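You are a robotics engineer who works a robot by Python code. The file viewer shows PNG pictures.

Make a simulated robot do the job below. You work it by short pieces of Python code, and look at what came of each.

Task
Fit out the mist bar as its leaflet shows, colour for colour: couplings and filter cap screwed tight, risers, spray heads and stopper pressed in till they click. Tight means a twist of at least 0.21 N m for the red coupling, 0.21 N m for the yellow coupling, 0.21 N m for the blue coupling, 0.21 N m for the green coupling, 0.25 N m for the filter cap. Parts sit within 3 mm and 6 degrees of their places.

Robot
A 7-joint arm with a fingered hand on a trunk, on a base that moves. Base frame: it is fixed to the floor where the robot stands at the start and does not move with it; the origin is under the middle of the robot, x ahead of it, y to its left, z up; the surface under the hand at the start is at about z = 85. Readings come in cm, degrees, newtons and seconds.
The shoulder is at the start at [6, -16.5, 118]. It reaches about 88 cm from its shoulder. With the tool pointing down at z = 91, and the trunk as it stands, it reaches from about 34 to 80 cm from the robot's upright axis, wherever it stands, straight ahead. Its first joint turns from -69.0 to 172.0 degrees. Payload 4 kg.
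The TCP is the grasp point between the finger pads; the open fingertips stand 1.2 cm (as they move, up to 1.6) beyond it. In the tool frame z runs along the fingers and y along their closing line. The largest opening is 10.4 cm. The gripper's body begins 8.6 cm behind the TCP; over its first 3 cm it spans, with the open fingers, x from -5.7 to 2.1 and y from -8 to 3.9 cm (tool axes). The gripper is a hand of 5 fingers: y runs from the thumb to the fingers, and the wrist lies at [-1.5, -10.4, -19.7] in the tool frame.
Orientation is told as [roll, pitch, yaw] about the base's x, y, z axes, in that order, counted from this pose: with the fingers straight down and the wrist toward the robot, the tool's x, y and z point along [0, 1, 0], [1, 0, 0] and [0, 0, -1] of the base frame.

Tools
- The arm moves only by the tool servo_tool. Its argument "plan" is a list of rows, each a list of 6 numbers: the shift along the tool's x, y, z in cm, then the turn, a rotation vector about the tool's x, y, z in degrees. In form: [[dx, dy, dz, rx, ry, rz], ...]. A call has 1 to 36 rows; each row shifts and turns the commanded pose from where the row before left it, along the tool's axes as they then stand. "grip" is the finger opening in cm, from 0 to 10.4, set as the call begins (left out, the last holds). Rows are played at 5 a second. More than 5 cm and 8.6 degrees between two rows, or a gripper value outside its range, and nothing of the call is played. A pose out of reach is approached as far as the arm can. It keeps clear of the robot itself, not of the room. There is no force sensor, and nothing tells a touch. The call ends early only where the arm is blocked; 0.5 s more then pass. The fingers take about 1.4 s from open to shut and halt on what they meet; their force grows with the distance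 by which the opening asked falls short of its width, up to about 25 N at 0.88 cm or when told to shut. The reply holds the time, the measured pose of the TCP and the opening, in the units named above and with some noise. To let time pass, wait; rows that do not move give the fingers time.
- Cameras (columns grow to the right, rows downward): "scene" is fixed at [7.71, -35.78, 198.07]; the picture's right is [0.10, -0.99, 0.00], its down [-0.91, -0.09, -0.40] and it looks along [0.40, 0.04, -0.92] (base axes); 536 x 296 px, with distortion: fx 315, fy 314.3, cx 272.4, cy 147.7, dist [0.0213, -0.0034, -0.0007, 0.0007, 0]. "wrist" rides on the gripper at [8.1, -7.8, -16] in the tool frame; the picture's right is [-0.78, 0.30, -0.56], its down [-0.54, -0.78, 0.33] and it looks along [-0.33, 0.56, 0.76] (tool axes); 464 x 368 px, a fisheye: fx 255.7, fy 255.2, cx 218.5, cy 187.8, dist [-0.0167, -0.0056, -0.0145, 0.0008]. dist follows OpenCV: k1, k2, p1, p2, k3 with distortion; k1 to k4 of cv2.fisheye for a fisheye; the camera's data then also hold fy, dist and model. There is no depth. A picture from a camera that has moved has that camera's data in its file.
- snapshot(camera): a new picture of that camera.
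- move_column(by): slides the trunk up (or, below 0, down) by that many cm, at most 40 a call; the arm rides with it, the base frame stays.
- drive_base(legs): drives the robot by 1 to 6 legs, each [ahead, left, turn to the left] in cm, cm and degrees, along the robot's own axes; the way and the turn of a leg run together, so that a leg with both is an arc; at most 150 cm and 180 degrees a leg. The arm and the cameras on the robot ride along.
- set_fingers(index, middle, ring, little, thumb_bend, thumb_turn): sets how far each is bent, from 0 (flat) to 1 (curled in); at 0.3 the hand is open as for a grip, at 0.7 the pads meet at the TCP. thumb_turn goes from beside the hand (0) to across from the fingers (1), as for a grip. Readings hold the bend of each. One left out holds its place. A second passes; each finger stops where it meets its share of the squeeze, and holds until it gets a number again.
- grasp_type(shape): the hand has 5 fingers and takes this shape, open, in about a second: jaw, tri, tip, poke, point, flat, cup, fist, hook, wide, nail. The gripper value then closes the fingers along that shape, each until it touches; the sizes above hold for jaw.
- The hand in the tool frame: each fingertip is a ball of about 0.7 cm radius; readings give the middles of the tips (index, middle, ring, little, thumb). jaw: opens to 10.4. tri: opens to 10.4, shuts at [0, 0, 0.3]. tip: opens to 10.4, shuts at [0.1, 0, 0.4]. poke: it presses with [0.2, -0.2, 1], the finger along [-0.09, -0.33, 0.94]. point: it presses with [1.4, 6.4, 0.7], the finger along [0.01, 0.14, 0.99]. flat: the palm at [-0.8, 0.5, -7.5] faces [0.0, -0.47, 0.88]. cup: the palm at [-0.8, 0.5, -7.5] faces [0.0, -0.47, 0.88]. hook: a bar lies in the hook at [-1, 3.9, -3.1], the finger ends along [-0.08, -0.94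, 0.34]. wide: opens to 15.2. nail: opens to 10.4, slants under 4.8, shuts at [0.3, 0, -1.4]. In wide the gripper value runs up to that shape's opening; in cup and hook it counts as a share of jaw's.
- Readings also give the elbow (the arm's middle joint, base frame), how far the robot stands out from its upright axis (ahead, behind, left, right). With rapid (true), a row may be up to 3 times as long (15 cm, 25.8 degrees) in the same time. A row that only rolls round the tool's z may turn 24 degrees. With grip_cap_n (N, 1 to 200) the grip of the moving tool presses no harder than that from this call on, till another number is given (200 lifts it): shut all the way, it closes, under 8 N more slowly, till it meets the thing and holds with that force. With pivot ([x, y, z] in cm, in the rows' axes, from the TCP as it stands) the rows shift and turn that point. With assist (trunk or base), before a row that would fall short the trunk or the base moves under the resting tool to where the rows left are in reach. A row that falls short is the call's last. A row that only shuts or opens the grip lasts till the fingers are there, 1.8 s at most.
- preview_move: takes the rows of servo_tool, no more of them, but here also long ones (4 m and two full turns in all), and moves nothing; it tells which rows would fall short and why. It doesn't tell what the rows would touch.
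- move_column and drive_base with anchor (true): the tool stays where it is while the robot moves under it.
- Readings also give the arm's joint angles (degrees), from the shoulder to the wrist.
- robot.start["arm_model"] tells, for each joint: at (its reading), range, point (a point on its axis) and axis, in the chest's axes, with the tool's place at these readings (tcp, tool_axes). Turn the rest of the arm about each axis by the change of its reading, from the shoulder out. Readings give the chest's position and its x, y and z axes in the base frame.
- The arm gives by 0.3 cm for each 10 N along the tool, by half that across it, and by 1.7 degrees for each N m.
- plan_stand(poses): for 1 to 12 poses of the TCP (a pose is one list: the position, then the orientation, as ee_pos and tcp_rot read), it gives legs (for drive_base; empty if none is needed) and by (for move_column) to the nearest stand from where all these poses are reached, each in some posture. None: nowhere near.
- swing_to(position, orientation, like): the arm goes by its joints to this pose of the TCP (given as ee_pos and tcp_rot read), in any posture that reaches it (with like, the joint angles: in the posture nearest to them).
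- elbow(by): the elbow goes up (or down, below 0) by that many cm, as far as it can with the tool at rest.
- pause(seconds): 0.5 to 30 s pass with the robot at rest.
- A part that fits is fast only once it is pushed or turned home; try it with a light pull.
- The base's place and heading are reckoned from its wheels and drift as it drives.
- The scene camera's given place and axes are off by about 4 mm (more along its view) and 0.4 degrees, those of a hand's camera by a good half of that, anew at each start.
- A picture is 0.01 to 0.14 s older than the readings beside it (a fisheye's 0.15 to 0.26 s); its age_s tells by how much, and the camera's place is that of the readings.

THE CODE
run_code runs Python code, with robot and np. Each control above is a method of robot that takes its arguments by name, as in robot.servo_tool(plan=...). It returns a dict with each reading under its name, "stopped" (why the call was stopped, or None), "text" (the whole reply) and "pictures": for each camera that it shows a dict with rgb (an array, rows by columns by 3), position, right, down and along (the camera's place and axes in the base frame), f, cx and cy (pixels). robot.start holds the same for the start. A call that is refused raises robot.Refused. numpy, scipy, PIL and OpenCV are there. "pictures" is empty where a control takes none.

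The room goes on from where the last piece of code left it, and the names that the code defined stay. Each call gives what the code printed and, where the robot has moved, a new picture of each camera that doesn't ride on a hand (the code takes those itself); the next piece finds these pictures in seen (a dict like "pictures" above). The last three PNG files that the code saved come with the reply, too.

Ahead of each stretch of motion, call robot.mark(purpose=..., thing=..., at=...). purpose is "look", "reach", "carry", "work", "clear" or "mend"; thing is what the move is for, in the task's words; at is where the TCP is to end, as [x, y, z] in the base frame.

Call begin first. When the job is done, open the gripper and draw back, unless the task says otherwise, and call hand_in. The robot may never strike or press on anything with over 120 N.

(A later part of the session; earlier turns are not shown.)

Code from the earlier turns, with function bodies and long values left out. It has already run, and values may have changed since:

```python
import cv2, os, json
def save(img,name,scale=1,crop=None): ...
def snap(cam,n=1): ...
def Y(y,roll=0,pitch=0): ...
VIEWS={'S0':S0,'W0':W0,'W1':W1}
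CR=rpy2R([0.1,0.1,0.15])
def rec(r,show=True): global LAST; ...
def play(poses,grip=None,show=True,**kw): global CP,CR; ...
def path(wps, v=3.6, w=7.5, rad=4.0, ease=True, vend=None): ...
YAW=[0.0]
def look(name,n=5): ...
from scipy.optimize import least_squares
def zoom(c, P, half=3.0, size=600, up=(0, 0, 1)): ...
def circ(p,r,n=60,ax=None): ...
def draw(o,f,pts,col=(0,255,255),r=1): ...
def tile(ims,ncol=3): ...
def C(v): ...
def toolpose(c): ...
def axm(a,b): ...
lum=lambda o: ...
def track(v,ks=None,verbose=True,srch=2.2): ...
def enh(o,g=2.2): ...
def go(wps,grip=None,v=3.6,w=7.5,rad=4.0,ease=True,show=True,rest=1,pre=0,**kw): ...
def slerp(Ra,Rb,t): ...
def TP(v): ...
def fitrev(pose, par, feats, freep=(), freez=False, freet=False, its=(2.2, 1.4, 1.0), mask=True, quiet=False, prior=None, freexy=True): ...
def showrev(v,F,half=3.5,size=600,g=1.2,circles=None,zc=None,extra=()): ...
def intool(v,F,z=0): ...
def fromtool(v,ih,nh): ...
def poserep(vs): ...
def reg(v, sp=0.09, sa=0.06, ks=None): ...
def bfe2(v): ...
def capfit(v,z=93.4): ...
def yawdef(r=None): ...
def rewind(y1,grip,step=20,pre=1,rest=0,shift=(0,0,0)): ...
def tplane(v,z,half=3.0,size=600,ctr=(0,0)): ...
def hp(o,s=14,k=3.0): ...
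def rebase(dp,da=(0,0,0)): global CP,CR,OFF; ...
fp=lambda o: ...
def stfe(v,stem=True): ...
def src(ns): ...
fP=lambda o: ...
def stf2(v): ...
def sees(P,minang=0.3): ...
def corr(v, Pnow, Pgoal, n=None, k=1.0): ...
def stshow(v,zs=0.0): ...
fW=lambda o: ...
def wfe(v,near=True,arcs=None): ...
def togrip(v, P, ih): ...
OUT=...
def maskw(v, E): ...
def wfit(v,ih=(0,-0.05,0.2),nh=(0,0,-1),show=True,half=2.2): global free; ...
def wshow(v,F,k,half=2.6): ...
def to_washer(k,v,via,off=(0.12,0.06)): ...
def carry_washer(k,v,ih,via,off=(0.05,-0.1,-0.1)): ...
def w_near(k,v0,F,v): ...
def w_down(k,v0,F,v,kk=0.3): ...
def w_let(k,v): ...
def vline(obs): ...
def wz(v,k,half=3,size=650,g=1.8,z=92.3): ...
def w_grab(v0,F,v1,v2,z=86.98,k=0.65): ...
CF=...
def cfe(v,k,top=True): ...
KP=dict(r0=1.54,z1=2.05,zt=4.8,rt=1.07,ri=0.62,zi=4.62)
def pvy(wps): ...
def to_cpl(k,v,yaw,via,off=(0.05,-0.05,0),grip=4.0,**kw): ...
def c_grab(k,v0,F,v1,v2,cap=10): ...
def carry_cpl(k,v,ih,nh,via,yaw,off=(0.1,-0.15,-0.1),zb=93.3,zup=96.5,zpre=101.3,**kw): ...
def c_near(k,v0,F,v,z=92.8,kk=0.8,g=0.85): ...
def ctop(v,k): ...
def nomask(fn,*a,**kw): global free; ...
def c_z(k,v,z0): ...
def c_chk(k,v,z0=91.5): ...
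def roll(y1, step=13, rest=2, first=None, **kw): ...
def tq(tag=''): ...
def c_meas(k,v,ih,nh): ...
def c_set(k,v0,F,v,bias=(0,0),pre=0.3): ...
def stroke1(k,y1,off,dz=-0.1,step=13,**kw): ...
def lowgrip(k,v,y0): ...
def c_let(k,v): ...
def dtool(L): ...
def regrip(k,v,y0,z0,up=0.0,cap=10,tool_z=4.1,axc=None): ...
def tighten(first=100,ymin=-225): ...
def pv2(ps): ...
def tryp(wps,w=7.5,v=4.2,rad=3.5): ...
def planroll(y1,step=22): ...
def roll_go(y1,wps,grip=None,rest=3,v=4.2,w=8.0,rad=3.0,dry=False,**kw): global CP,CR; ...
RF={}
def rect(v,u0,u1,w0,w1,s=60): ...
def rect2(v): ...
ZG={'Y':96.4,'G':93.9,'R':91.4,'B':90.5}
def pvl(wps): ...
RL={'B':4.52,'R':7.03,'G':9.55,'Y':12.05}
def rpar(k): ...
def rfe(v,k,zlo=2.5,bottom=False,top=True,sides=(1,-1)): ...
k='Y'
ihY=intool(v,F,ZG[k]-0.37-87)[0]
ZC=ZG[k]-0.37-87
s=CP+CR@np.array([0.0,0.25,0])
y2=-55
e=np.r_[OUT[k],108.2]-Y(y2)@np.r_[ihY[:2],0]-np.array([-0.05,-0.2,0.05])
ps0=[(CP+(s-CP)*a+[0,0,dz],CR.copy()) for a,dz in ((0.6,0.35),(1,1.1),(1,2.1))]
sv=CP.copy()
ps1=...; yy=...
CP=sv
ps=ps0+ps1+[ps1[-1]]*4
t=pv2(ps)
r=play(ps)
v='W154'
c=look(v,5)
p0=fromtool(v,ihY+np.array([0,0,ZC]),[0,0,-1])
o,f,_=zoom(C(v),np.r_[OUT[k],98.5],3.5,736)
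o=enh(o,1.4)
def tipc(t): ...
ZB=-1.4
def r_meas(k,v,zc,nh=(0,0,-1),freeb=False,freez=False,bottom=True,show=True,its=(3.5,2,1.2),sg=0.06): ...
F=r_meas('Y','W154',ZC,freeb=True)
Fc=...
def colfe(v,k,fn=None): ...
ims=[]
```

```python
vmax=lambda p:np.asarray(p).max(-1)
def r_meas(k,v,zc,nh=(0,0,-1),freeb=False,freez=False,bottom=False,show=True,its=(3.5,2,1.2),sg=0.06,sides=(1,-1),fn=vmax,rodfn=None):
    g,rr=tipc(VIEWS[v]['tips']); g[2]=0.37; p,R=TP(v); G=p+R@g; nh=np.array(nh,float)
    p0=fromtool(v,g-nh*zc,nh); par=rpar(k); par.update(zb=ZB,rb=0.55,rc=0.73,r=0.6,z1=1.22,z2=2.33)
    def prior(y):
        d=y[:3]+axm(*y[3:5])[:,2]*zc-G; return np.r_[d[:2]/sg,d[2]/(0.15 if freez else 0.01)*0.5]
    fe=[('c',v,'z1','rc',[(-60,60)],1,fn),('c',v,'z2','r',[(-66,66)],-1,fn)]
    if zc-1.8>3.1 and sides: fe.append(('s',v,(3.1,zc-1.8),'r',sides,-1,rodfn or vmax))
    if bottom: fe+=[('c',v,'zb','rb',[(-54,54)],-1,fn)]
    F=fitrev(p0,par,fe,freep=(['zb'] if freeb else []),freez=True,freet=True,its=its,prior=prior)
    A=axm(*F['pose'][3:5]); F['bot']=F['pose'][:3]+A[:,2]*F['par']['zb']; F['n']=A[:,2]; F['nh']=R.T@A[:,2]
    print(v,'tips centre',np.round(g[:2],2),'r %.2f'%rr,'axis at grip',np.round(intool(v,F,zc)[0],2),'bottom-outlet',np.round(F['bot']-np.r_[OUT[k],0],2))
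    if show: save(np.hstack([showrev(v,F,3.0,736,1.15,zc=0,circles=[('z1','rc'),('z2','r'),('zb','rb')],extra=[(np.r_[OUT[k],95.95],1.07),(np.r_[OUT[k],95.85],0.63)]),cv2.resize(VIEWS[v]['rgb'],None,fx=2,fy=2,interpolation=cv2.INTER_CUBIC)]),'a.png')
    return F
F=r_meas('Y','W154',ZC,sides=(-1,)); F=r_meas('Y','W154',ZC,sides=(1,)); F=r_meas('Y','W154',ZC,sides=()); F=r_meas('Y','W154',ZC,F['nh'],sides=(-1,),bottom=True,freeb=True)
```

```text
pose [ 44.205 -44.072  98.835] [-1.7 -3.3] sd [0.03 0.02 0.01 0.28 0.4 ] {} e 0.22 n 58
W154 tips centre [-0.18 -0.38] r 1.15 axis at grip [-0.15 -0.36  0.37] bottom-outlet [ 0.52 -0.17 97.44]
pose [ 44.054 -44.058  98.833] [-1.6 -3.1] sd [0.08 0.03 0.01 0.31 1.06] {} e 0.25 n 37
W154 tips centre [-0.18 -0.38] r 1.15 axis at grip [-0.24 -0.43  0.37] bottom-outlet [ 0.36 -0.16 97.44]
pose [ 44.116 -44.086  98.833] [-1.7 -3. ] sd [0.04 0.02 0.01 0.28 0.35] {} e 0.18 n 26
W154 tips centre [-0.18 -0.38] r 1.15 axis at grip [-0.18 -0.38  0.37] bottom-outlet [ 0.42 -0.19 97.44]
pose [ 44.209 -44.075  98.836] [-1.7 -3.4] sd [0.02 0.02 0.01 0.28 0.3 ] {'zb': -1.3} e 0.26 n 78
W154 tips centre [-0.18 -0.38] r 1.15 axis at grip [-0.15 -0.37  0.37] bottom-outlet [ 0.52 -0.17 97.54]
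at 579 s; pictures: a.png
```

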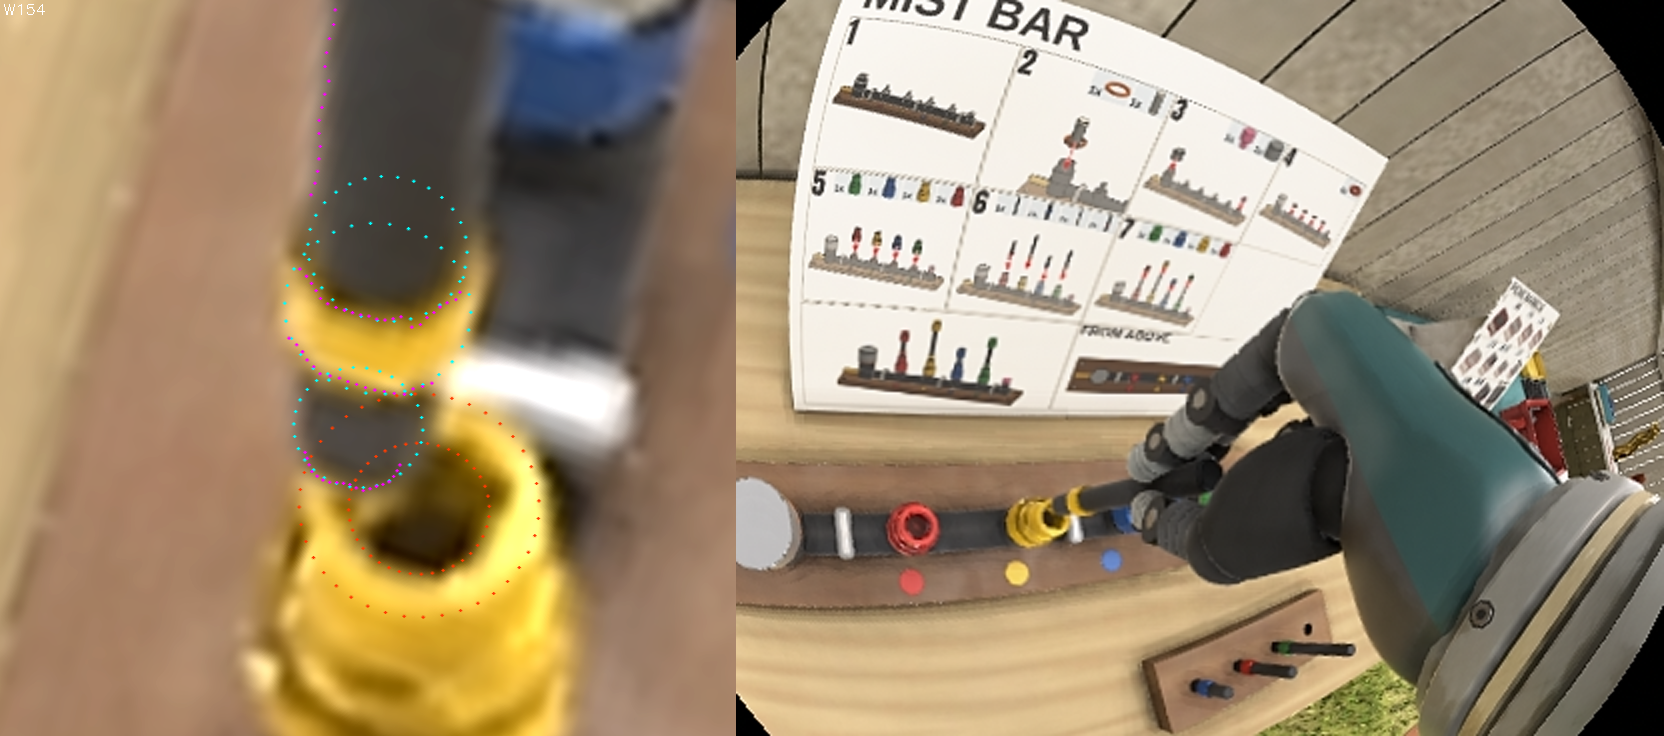

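```python
def mouth(k,v,arcs=((-100,100),),inner=((-60,60),)):
    Fc=fitrev([*OUT[k],91.15,0,0],KP,[('c',v,'zt','rt',list(arcs),0),('c',v,'zi','ri',list(inner),-1,vmax),('s',v,(0.3,1.5),'r0',(1,-1),1,CF[k])],its=(2,1.2),quiet=True)
    print('coupling seen at',np.round(Fc['pose'][:2]-OUT[k],2),'e %.2f'%Fc['e']); return Fc['pose'][:2]
def r_near(k,v0,F,v,zc,z=96.4,tgt=None,kk=0.9,g=0.9,**kw):
    tgt=OUT[k] if tgt is None else tgt; P=F['bot']; goal=np.r_[P[:2]+(tgt-P[:2])*g,z]
    p1,R1=corr(v0,P,goal,F['n'],kk); p0,R0=CP.copy(),CR.copy(); dz=p1[2]-p0[2]
    ps=[(p0+(p1-p0)*a+[0,0,dz*(b-a)],slerp(R0,R1,a)) for a,b in ((0.5,0.25),(1,0.7),(1,1),(1,1),(1,1),(1,1))]
    t=pv2(ps); assert t.startswith('every'),t
    r=play(ps); print([r['fingertips'][i] for i in (0,1,4)])
    c=look(v,5); track(v,srch=3); reg(v); poserep([v]); return r_meas(k,v,zc,F['nh'],**kw)
F['bot']=F['bot']+[-0.03,0,-0.08]
F2=r_near('Y','W154',F,'W155',ZC,tgt=OUT['Y']+[-0.06,0]); m=mouth('Y','W155')
```

```text
t 580.3 pos [43.84, -44.15, 107.19] rot [-1.6, 2.8, -55.2] w 0.05 stopped None | meas-cmd [-0.26 -0.13  0.1 ] [-0.14 -0.13 -0.16]
[[0.85, 0.12, 0.39], [-0.89, 0.63, 0.4], [-0.08, -1.53, 0.29]]
W155 dR(0.6) dY(0.6) dB(0.6)
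W155 true-cmd [-0.12 -0.19  0.02] [-0.19 -0.13 -0.09] | read-cmd [-0.26 -0.13  0.1 ]
pose [ 43.668 -44.015  97.732] [ 0.1 -0.3] sd [0.04 0.02 0.01 0.29 0.51] {} e 0.39 n 61
W155 tips centre [-0.23 -0.36] r 1.18 axis at grip [-0.19 -0.32  0.37] bottom-outlet [-9.000e-02 -7.000e-02  9.633e+01]
coupling seen at [ 0.02 -0.03] e 0.38
at 580 s; pictures: scene, a.png
```

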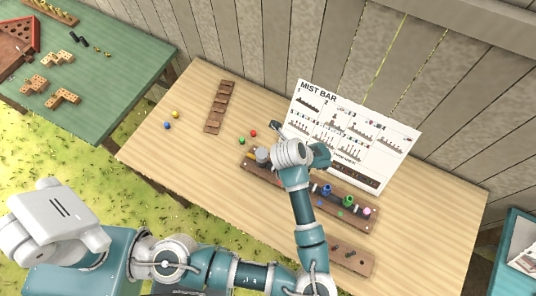

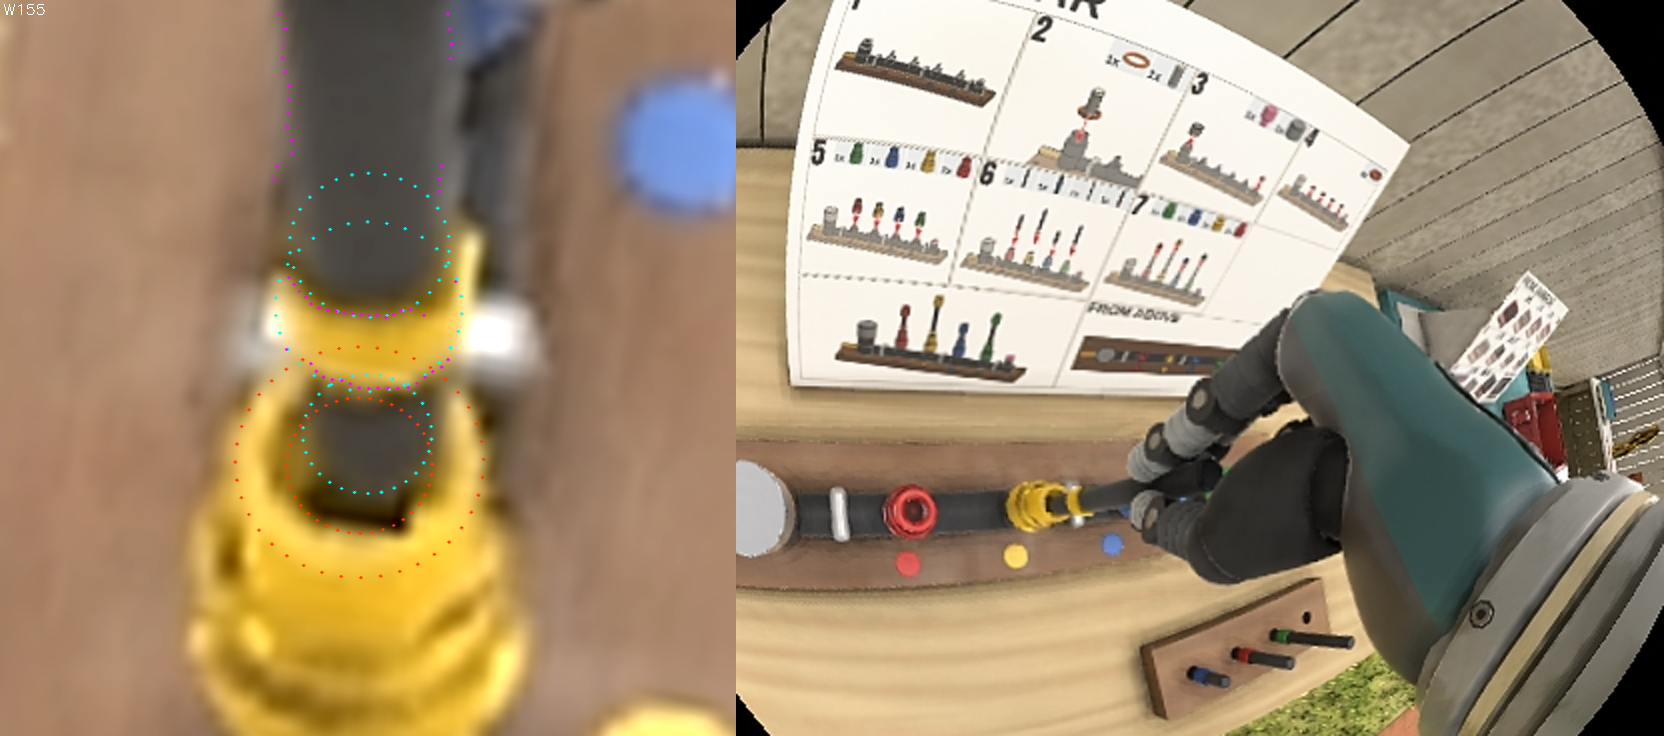

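```python
robot.mark(purpose='work',thing='yellow riser',at=[float(OUT['Y'][0]),float(OUT['Y'][1]),105.1])
p1=CP+[0.10,0.045,0]
r=play([(p1+[0,0,-d],CR) for d in (0.05,0.25,0.5,0.8,1.05,1.05,1.05,1.05)]); print([r['fingertips'][i] for i in (0,1,4)])
v='W156'; c=look(v,5); track(v,srch=3); reg(v); poserep([v]); F3=r_meas('Y',v,ZC,F2['nh'])
```

```text
t 582.0 pos [44.13, -44.04, 106.11] rot [-1.6, 2.8, -55.2] w 0.05 stopped None | meas-cmd [-0.07 -0.07  0.07] [-0.14 -0.13 -0.16]
[[0.85, 0.12, 0.39], [-0.89, 0.63, 0.4], [-0.08, -1.53, 0.29]]
W156 dR(0.9) dY(0.9) dB(0.7)
W156 true-cmd [-0.06 -0.16  0.12] [-0.19 -0.1  -0.13] | read-cmd [-0.07 -0.07  0.07]
pose [ 43.738 -43.933  96.779] [0.2 0.4] sd [0.03 0.02 0.01 0.27 0.42] {} e 0.18 n 54
W156 tips centre [-0.23 -0.36] r 1.18 axis at grip [-0.18 -0.32  0.37] bottom-outlet [-4.000e-02  1.000e-02  9.538e+01]
at 582 s; pictures: scene, a.png
```

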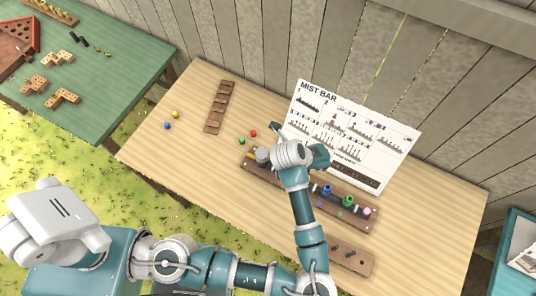

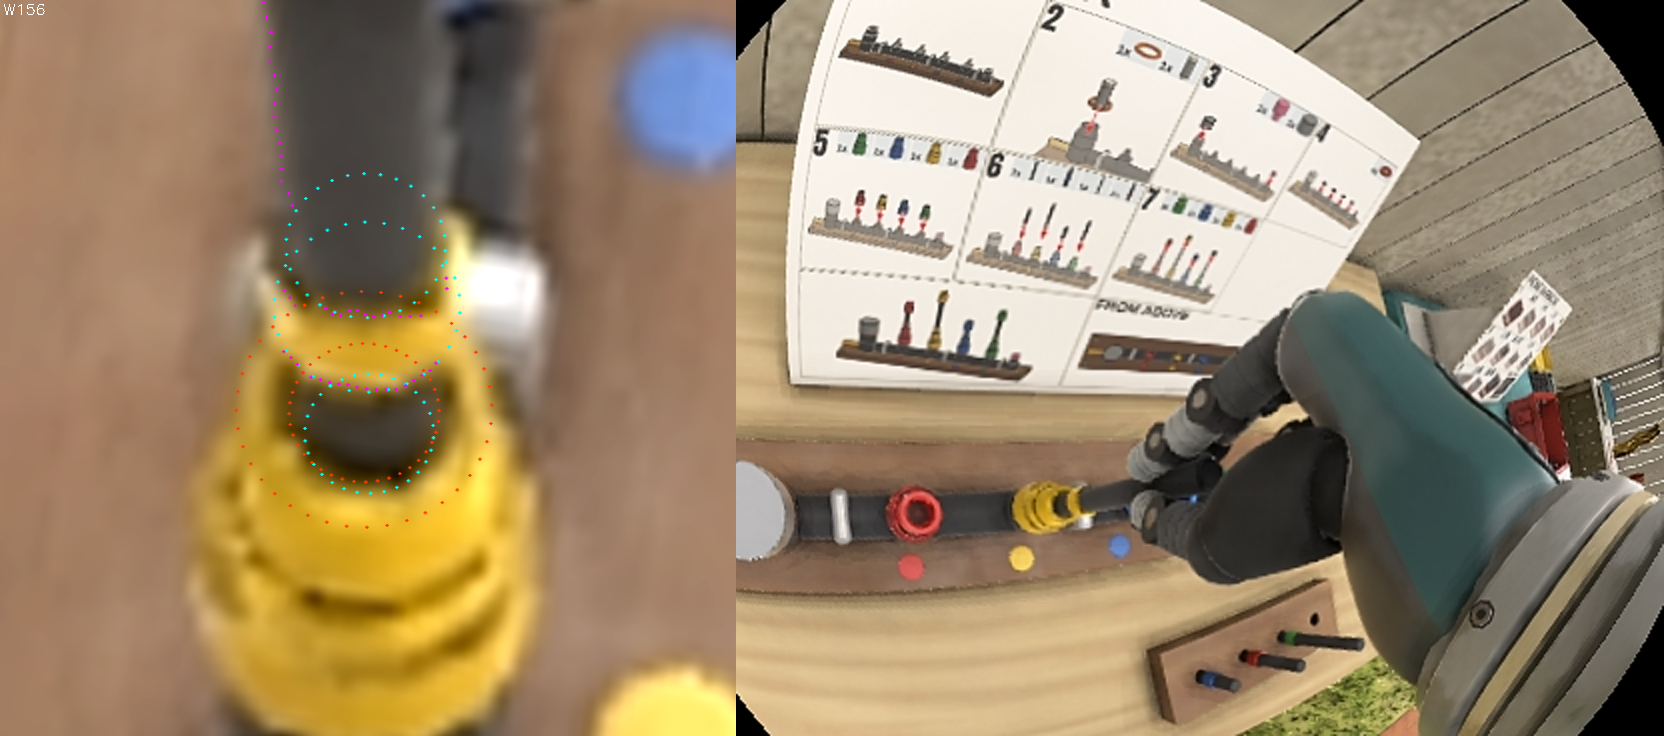

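```python
def r_z(k,v,z0,zc=None,show=True):
    par=rpar(k); par.update(zb=ZB,rb=0.55,rc=0.73,r=0.6,z1=1.22,z2=2.33)
    fe=[('c',v,'z1','rc',[(-48,48)],1,vmax),('c',v,'z2','r',[(-60,60)],-1,vmax)]
    F=fitrev([*OUT[k],z0,0,0],par,fe,freez=True,freexy=False,its=(2.5,1.6,1.2),quiet=True)
    p,R=TP(v); print(v,'collar centre over mouth %.2f'%(F['pose'][2]+1.78-95.95),'foot z %.2f'%(F['pose'][2]+ZB),'grip height on rod %.2f'%((p+R@[0,0,0.37])[2]-F['pose'][2]),'e %.2f'%F['e'])
    if show: save(np.hstack([showrev(v,F,3.0,736,1.15,zc=1,circles=[('z1','rc'),('z2','r')],extra=[(np.r_[OUT[k],95.95],1.07),(np.r_[OUT[k],95.85],0.63)]),cv2.resize(VIEWS[v]['rgb'],None,fx=2,fy=2,interpolation=cv2.INTER_CUBIC)]),'a.png')
    return F
def zrep(tag=''):
    c=snap('wrist',1); p,R=toolpose(c); r=LAST
    print(tag,'cmd z %.2f read %.2f (%.2f) cam (%.2f)'%(CP[2],r['ee_pos'][2],r['ee_pos'][2]-CP[2],p[2]-CP[2]),'xy',np.round(np.array(r['ee_pos'])-CP,2)[:2],'w',r['width'],[r['fingertips'][i] for i in (0,1,4)])
r_z('Y','W156',96.78,show=False); zrep('before')
p1=CP.copy()
r=play([(p1+[0,0,-d],CR) for d in (0.0,0.1,0.35,0.65,0.95,1.15,1.15,1.15)],grip=0,grip_cap_n=16,show=False); zrep('1.15')
v='W157'; c=look(v,5); track(v,srch=3); reg(v); poserep([v]); F4=r_z('Y',v,95.8)
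```

```text
W156 collar centre over mouth 2.63 foot z 95.40 grip height on rod 8.98 e 0.27
before cmd z 106.04 read 106.11 (0.07) cam (0.10) xy [-0.07 -0.07] w 0.05 [[0.85, 0.12, 0.39], [-0.89, 0.63, 0.4], [-0.08, -1.53, 0.29]]
1.15 cmd z 104.89 read 105.08 (0.19) cam (0.12) xy [-0.2  -0.17] w 0.09 [[0.81, 0.05, 0.44], [-0.98, 0.48, 0.29], [0.05, -1.37, 0.28]]
W157 dR(0.2) dY(0.4) dB(0.4)
W157 true-cmd [-0.04 -0.17  0.13] [-0.14 -0.1  -0.25] | read-cmd [-0.2  -0.17  0.19]
W157 collar centre over mouth 1.59 foot z 94.36 grip height on rod 8.89 e 0.31
at 584 s; pictures: scene, a.png
```

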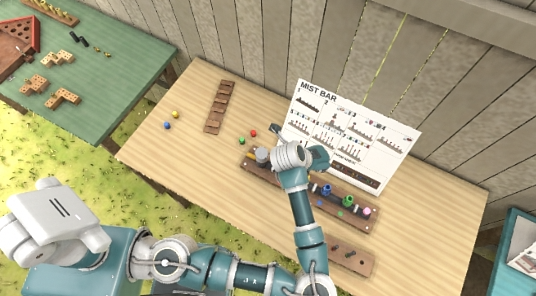

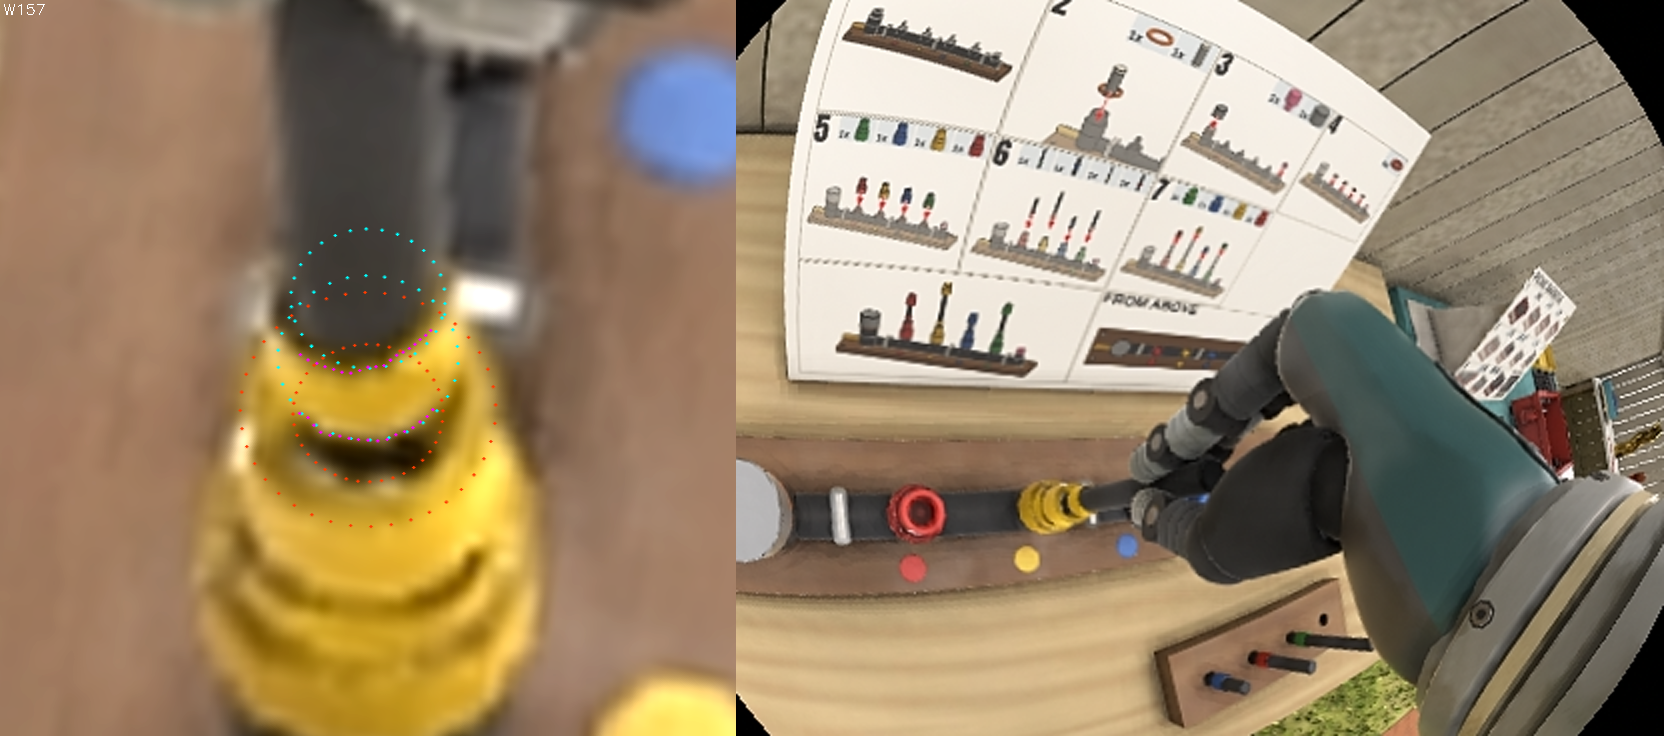

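```python
p1=CP.copy()
r=play([(p1+[0,0,-d],CR) for d in (0.2,0.45,0.7,0.7,0.7,0.7)],show=False); zrep('+0.7')
v='W158'; c=look(v,5); track(v,srch=3); reg(v); poserep([v]); F4=r_z('Y',v,95.5)
```

```text
+0.7 cmd z 104.19 read 104.79 (0.60) cam (0.56) xy [-0.1  -0.14] w 0.0 [[0.94, 0.0, 0.24], [-0.91, 0.56, 0.26], [0.0, -1.32, 0.37]]
W158 dR(1.2) dY(1.1) dB(1.1)
W158 true-cmd [-0.11 -0.16  0.53] [-0.46 -0.19 -0.2 ] | read-cmd [-0.1  -0.14  0.6 ]
W158 collar centre over mouth 1.38 foot z 94.15 grip height on rod 8.80 e 0.26
at 585 s; pictures: scene, a.png
```

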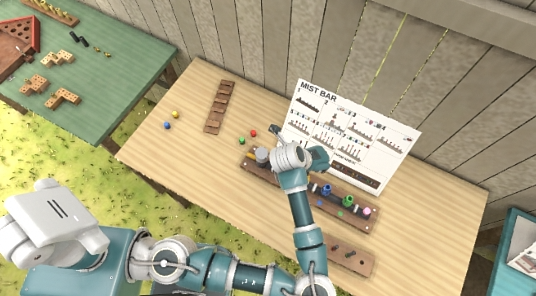

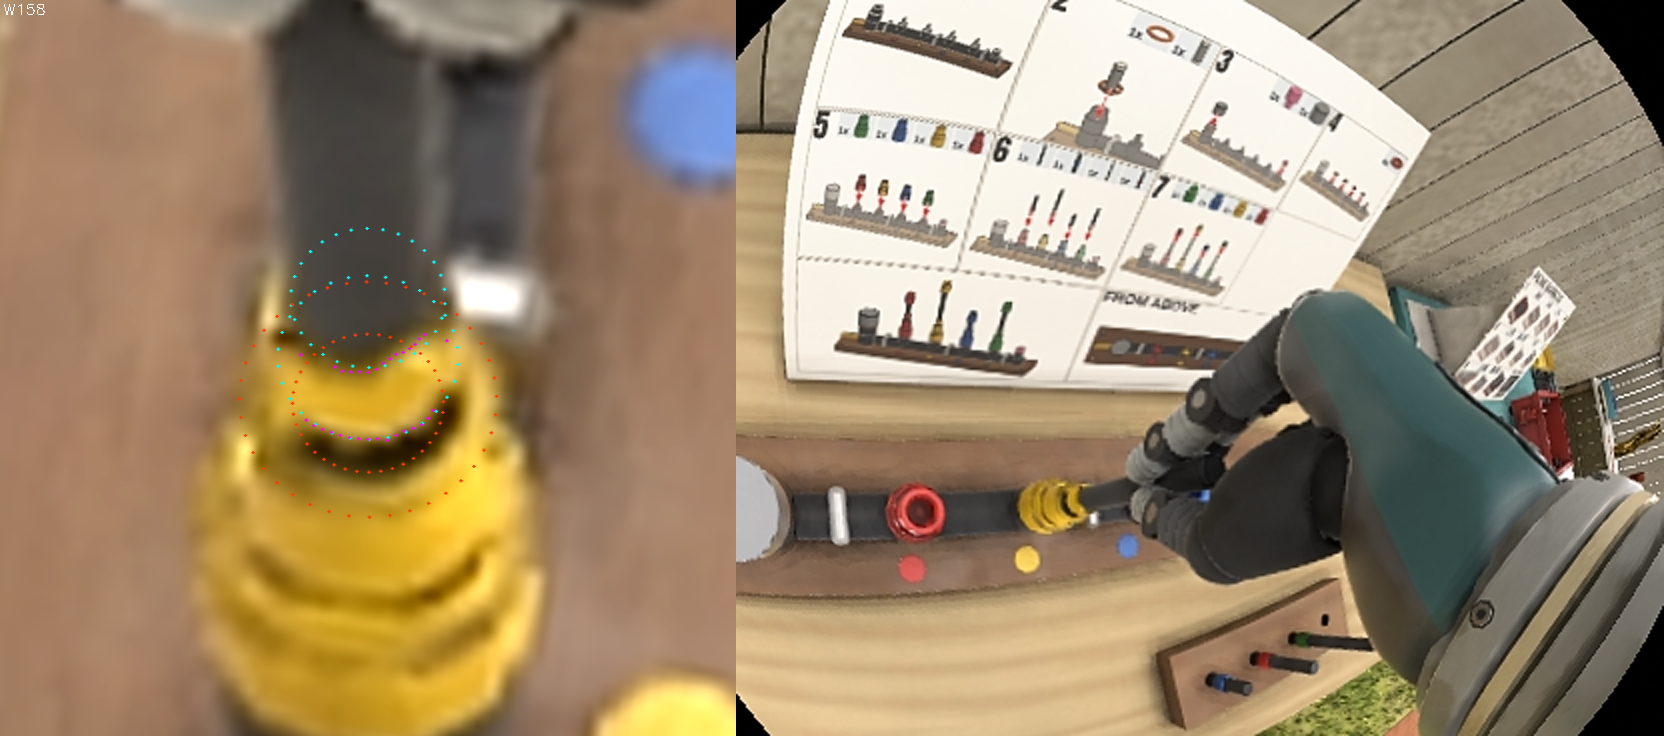

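```python
p1=CP.copy()
r=play([(p1+[0,0,-d],CR) for d in (0.15,0.28,0.28,0.28,0.28)],grip=0,grip_cap_n=20,show=False); zrep('+0.28')
v='W159'; c=look(v,4); track(v,srch=3); reg(v); poserep([v]); F4=r_z('Y',v,95.5,show=False)
load=LAST['ee_pos'][2]-CP[2]-0.1; p1=CP.copy()
r=play([(p1+[0,0,d*(load+0.05)],CR) for d in (0.5,1,1)],show=False); zrep('unloaded')
p1=CP.copy()
r=play([(p1+[0,0,d],CR) for d in (0,0,0.15,0.35,0.5,0.5,0.5,0.5)],grip=0,grip_cap_n=3,show=False); zrep('pull')
v='W160'; c=look(v,5); track(v,srch=3); reg(v); poserep([v]); F4=r_z('Y',v,95.6)
```

```text
+0.28 cmd z 103.91 read 104.78 (0.87) cam (0.70) xy [-0.1   0.01] w 0.17 [[0.23, 0.21, 0.33], [-1.35, 0.43, 0.35], [-0.28, -1.24, 0.19]]
W159 dR(1.6) dY(1.7) dB(1.7)
W159 true-cmd [-0.01 -0.04  0.77] [-0.37 -0.56  0.11] | read-cmd [-0.1   0.01  0.87]
W159 collar centre over mouth 1.52 foot z 94.29 grip height on rod 8.62 e 0.34
unloaded cmd z 104.73 read 104.85 (0.12) cam (-0.05) xy [ 0.08 -0.16] w 0.09 [[0.32, 0.09, 0.33], [-1.34, 0.35, 0.3], [0.02, -1.35, 0.28]]
pull cmd z 105.23 read 105.27 (0.04) cam (0.09) xy [-0.21 -0.21] w 0.19 [[0.7, -0.01, 0.31], [-0.85, 0.58, 0.5], [-0.01, -1.48, 0.28]]
W160 dR(1.0) dY(1.2) dB(1.1)
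W160 true-cmd [-0.13 -0.13  0.04] [-0.23 -0.19 -0.2 ] | read-cmd [-0.21 -0.21  0.04]
W160 collar centre over mouth 1.54 foot z 94.31 grip height on rod 9.19 e 0.24
at 589 s; pictures: scene, a.png
```

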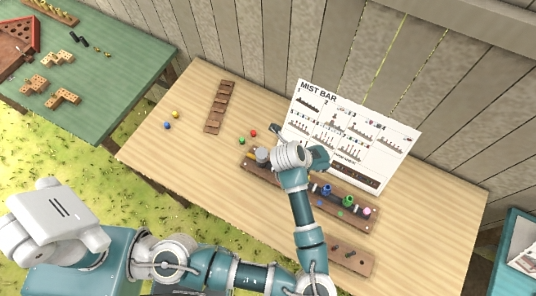

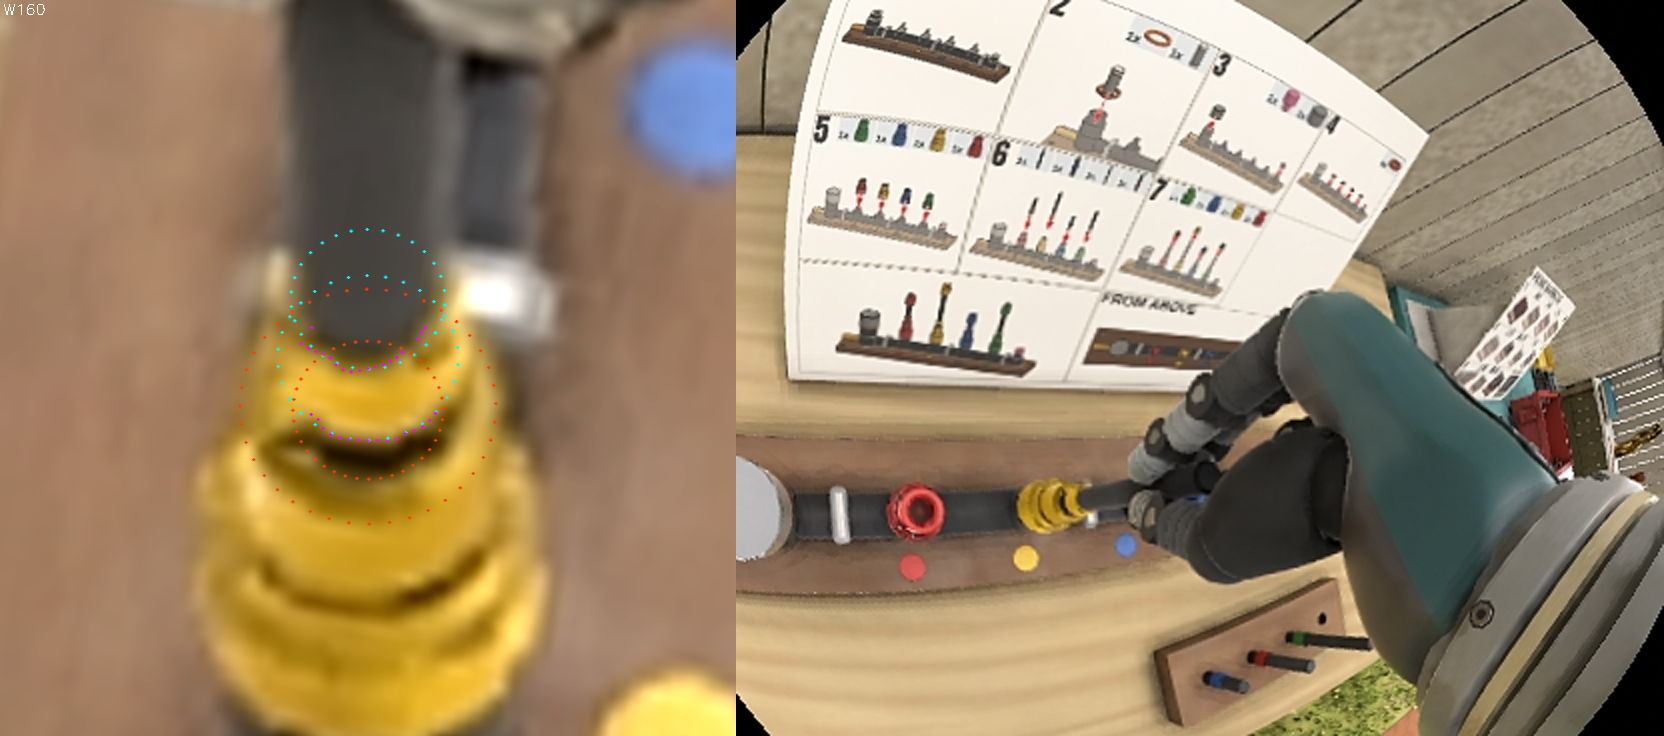

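```python
robot.mark(purpose='clear',thing='yellow riser',at=[40,-46.5,106])
r=play([(CP.copy(),CR)]*5,grip=3.8,show=False); zrep('open')
v='W161'; c=look(v,5); track(v,srch=3); reg(v); poserep([v])
def r_stand(k,v,z0=95.7,show=True,sides=(1,-1)):
    par=rpar(k); par.update(zb=ZB,rb=0.55,rc=0.73,r=0.6,z1=1.22,z2=2.33,rt=0.59)
    fe=[('c',v,'z1','rc',[(-48,48)],1,vmax),('c',v,'z2','r',[(-60,60)],-1,vmax),('c',v,'zt','rt',[(90,270)],0)]
    if RL[k]-0.3>3.1: fe.append(('s',v,(3.1,RL[k]-0.3),'r',sides,0))
    def prior(y): return (y[:2]+axm(*y[3:5])[:2,2]*(-0.5)-OUT[k])/0.03*0.5
    F=nomask(fitrev,[*OUT[k],z0,0,0],par,fe,freez=True,freet=True,its=(3,2,1.2),prior=prior)
    T=F['pose'][:3]+axm(*F['pose'][3:5])[:,2]*RL[k]; print('top',np.round(T-np.r_[OUT[k],0],2),'collar over mouth %.2f'%(F['pose'][2]+1.78-95.95))
    if show: save(np.hstack([showrev(v,F,max(3.2,RL[k]*0.4),736,1.4,zc=RL[k]*0.62,circles=[('z1','rc'),('z2','r'),('zt','rt')]),cv2.resize(VIEWS[v]['rgb'],None,fx=2,fy=2,interpolation=cv2.INTER_CUBIC)]),'a.png')
    return F
FY=r_stand('Y',v)
```

```text
open cmd z 105.23 read 105.36 (0.13) cam (0.04) xy [-0.12 -0.17] w 3.97 [[0.94, 2.58, 0.38], [-0.89, 2.59, 0.4], [-0.03, -2.81, 0.27]]
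W161 dR(0.4) dY(0.4)
W161 true-cmd [-0.07 -0.16  0.04] [-0.2  -0.13 -0.12] | read-cmd [-0.12 -0.17  0.13]
pose [ 43.63  -44.116  95.055] [ 1.2 -0.1] sd [0.03 0.07 0.22 0.55 0.2 ] {} e 0.35 n 136
top [ -0.17  -0.43 107.1 ] collar over mouth 0.89
at 591 s; pictures: scene, a.png
```

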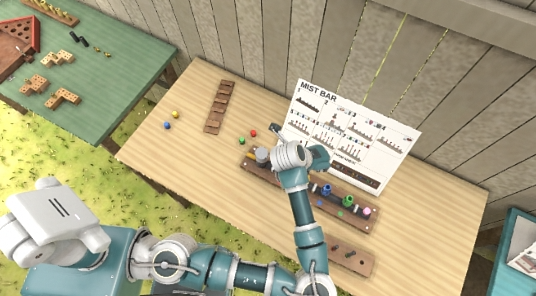

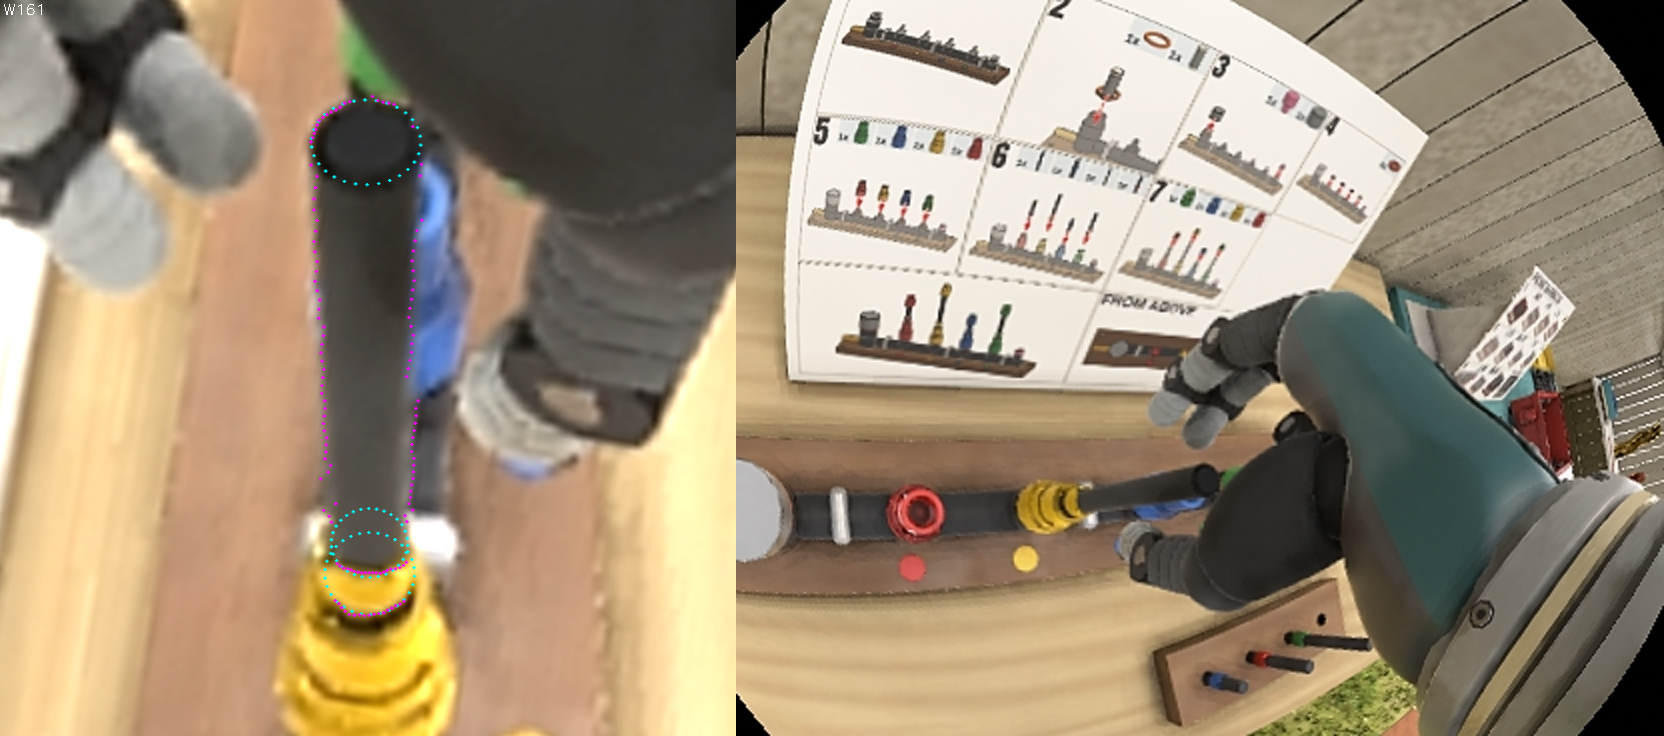

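```python
def r_top(k,v,z0=95.7):
    par=rpar(k); par.update(rt=0.585)
    F=nomask(fitrev,[*OUT[k],z0,0,0],par,[('c',v,'zt','rt',[(90,270)],0)],freez=True,freexy=False,its=(3,2,1.2),quiet=True)
    print(v,'top z %.2f -> collar over mouth %.2f e %.2f'%(F['pose'][2]+RL[k],F['pose'][2]+1.78-95.95,F['e'])); return F['pose'][2]+RL[k]
r_top('Y','W161'); r_z('Y','W161',95.7,show=False)
RK={'B':np.array([23.74,-50.41]),'R':np.array([22.12,-55.11]),'G':np.array([20.51,-59.83]),'Y':np.array([18.87,-64.56])}
def r_look(k,v):
    c=look(v,4); track(v,srch=3); reg(v); poserep([v]); par=rpar(k); par.update(r=0.58,rt=0.585,rc=0.73,z1=1.22,z2=2.33)
    fe=[('c',v,'z1','rc',[(-60,60)],1,CF[k]),('c',v,'zt','rt',[(90,270)],-1,lum),('s',v,(3.0,RL[k]-0.3),'r',(1,-1),-1,lum)]
    F=nomask(fitrev,[*RK[k],87,0,0],par,fe,its=(3,2,1.2)); ih=intool(v,F,ZG[k]-0.37-87)[0]; print('in tool',np.round(ih,2))
    save(np.hstack([showrev(v,F,4.0,736,1.4,zc=RL[k]*0.65),cv2.resize(c['rgb'],None,fx=2,fy=2,interpolation=cv2.INTER_CUBIC)]),'a.png'); return F,ih
k='G'; y=-62
robot.mark(purpose='reach',thing='green riser',at=[float(RK[k][0]),float(RK[k][1]),ZG[k]])
e=np.r_[RK[k],ZG[k]]-Y(y)@np.array([0,-0.05,0])-np.array([-0.2,-0.12,0.05]); s=CP+Y(-55)@np.array([-5,0,0])+[0,0,0.6]
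r=go([(s,-55),((e[0]+2.0,e[1]+0.8,102),y+1),((e[0],e[1],99.3),y),(e,y)],rest=4,v=3.8,rad=2.5)
F0,ih=r_look(k,'W162')
```

```text
W161 top z 107.60 -> collar over mouth 1.38 e 0.46
W161 collar centre over mouth 1.50 foot z 94.27 grip height on rod 9.23 e 0.48
t 595.2 pos [20.72, -59.72, 93.8] rot [0.1, 0.0, -62.2] w 3.97 stopped None | meas-cmd [-0.01  0.03 -0.05] [ 0.05 -0.09 -0.2 ]
W162 dG(2.1)
W162 true-cmd [-0.08 -0.01 -0.05] [ 0.15  0.01 -0.35] | read-cmd [-0.01  0.03 -0.05]
pose [ 20.57  -59.717  87.   ] [0. 0.] sd [0.01 0.01 0.   0.   0.  ] {} e 0.30 n 115
in tool [-0.05 -0.08  0.27]
at 595 s; pictures: scene, a.png
```

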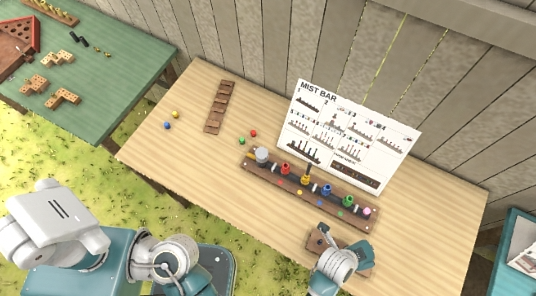

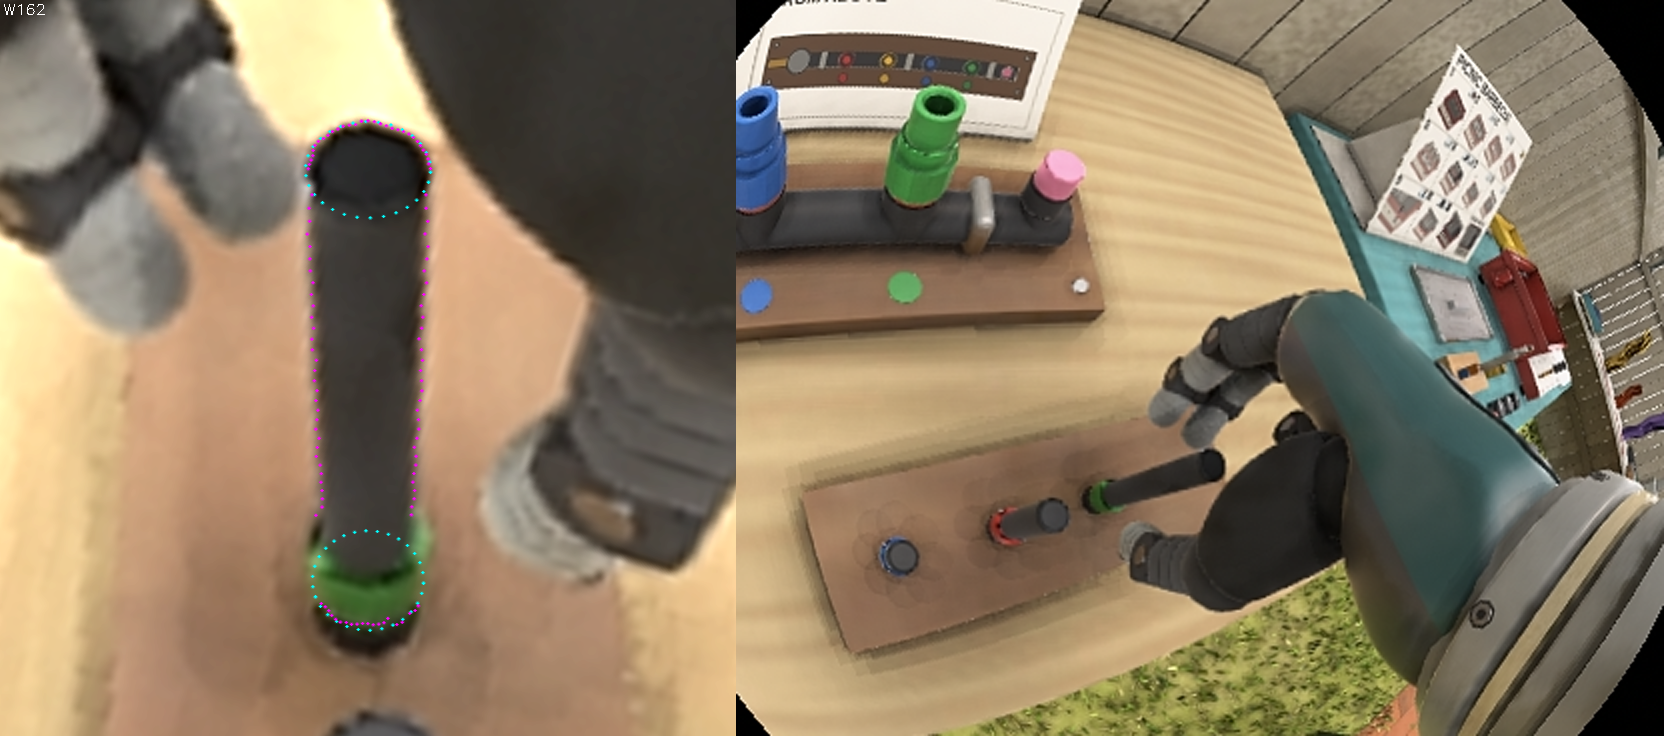

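```python
def r_cal(k,v,F0):
    out={}
    for nm,fn in (('vmax',vmax),('chroma',CF[k])):
        par=rpar(k); par.update(rc=0.73,r=0.6,z1=1.3,z2=2.25)
        G_=nomask(fitrev,F0['pose'],par,[('c',v,'z1','rc',[(-60,60)],1,fn),('c',v,'z2','r',[(-66,66)],-1,fn)],freep=['z1','z2'],freexy=False,its=(2.0,1.5,1.2),quiet=True)
        out[nm]=(G_['par']['z1'],G_['par']['z2']); print(nm,np.round(out[nm],2),'e %.2f'%G_['e'])
    return out
cal=r_cal(k,'W162',F0); ZC=ZG[k]-0.37-87+(ih[2]-0.37)
r=play([(CP.copy(),CR)]*7,grip=0,grip_cap_n=6); print(r['fingertips'],tipc(r['fingertips']),ZC)
v='W163'; c=look(v,4); track(v,srch=3); reg(v); poserep([v]); F=r_meas(k,v,ZC)
```

```text
vmax [1.29 2.14] e 0.27
chroma [1.34 2.51] e 0.51
t 598.2 pos [20.71, -59.71, 93.82] rot [0.1, 0.0, -62.2] w 0.42 stopped None | meas-cmd [-0.02  0.04 -0.03] [ 0.05 -0.09 -0.2 ]
[[0.79, 0.27, 0.33], [-0.89, 0.71, 0.5], [-2.43, -0.57, -6.38], [-3.59, -0.66, -6.88], [0.09, -1.35, 0.32]] (array([-0.24252178, -0.24508318,  0.38333333]), np.float64(1.1538682372816944)) 6.428368831582368
W163 dG(0.7) sc4(0.4)
W163 true-cmd [ 0.07  0.02 -0.01] [ 0.15 -0.04 -0.35] | read-cmd [-0.02  0.04 -0.03]
pose [ 20.642 -59.694  87.055] [-3.5 -1.4] sd [0.06 0.05 0.02 1.63 0.68] {} e 0.55 n 44
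W163 tips centre [-0.24 -0.25] r 1.15 axis at grip [-0.08 -0.53  0.37] bottom-outlet [-16.9   -1.08  85.66]
at 598 s; pictures: scene, a.png
```

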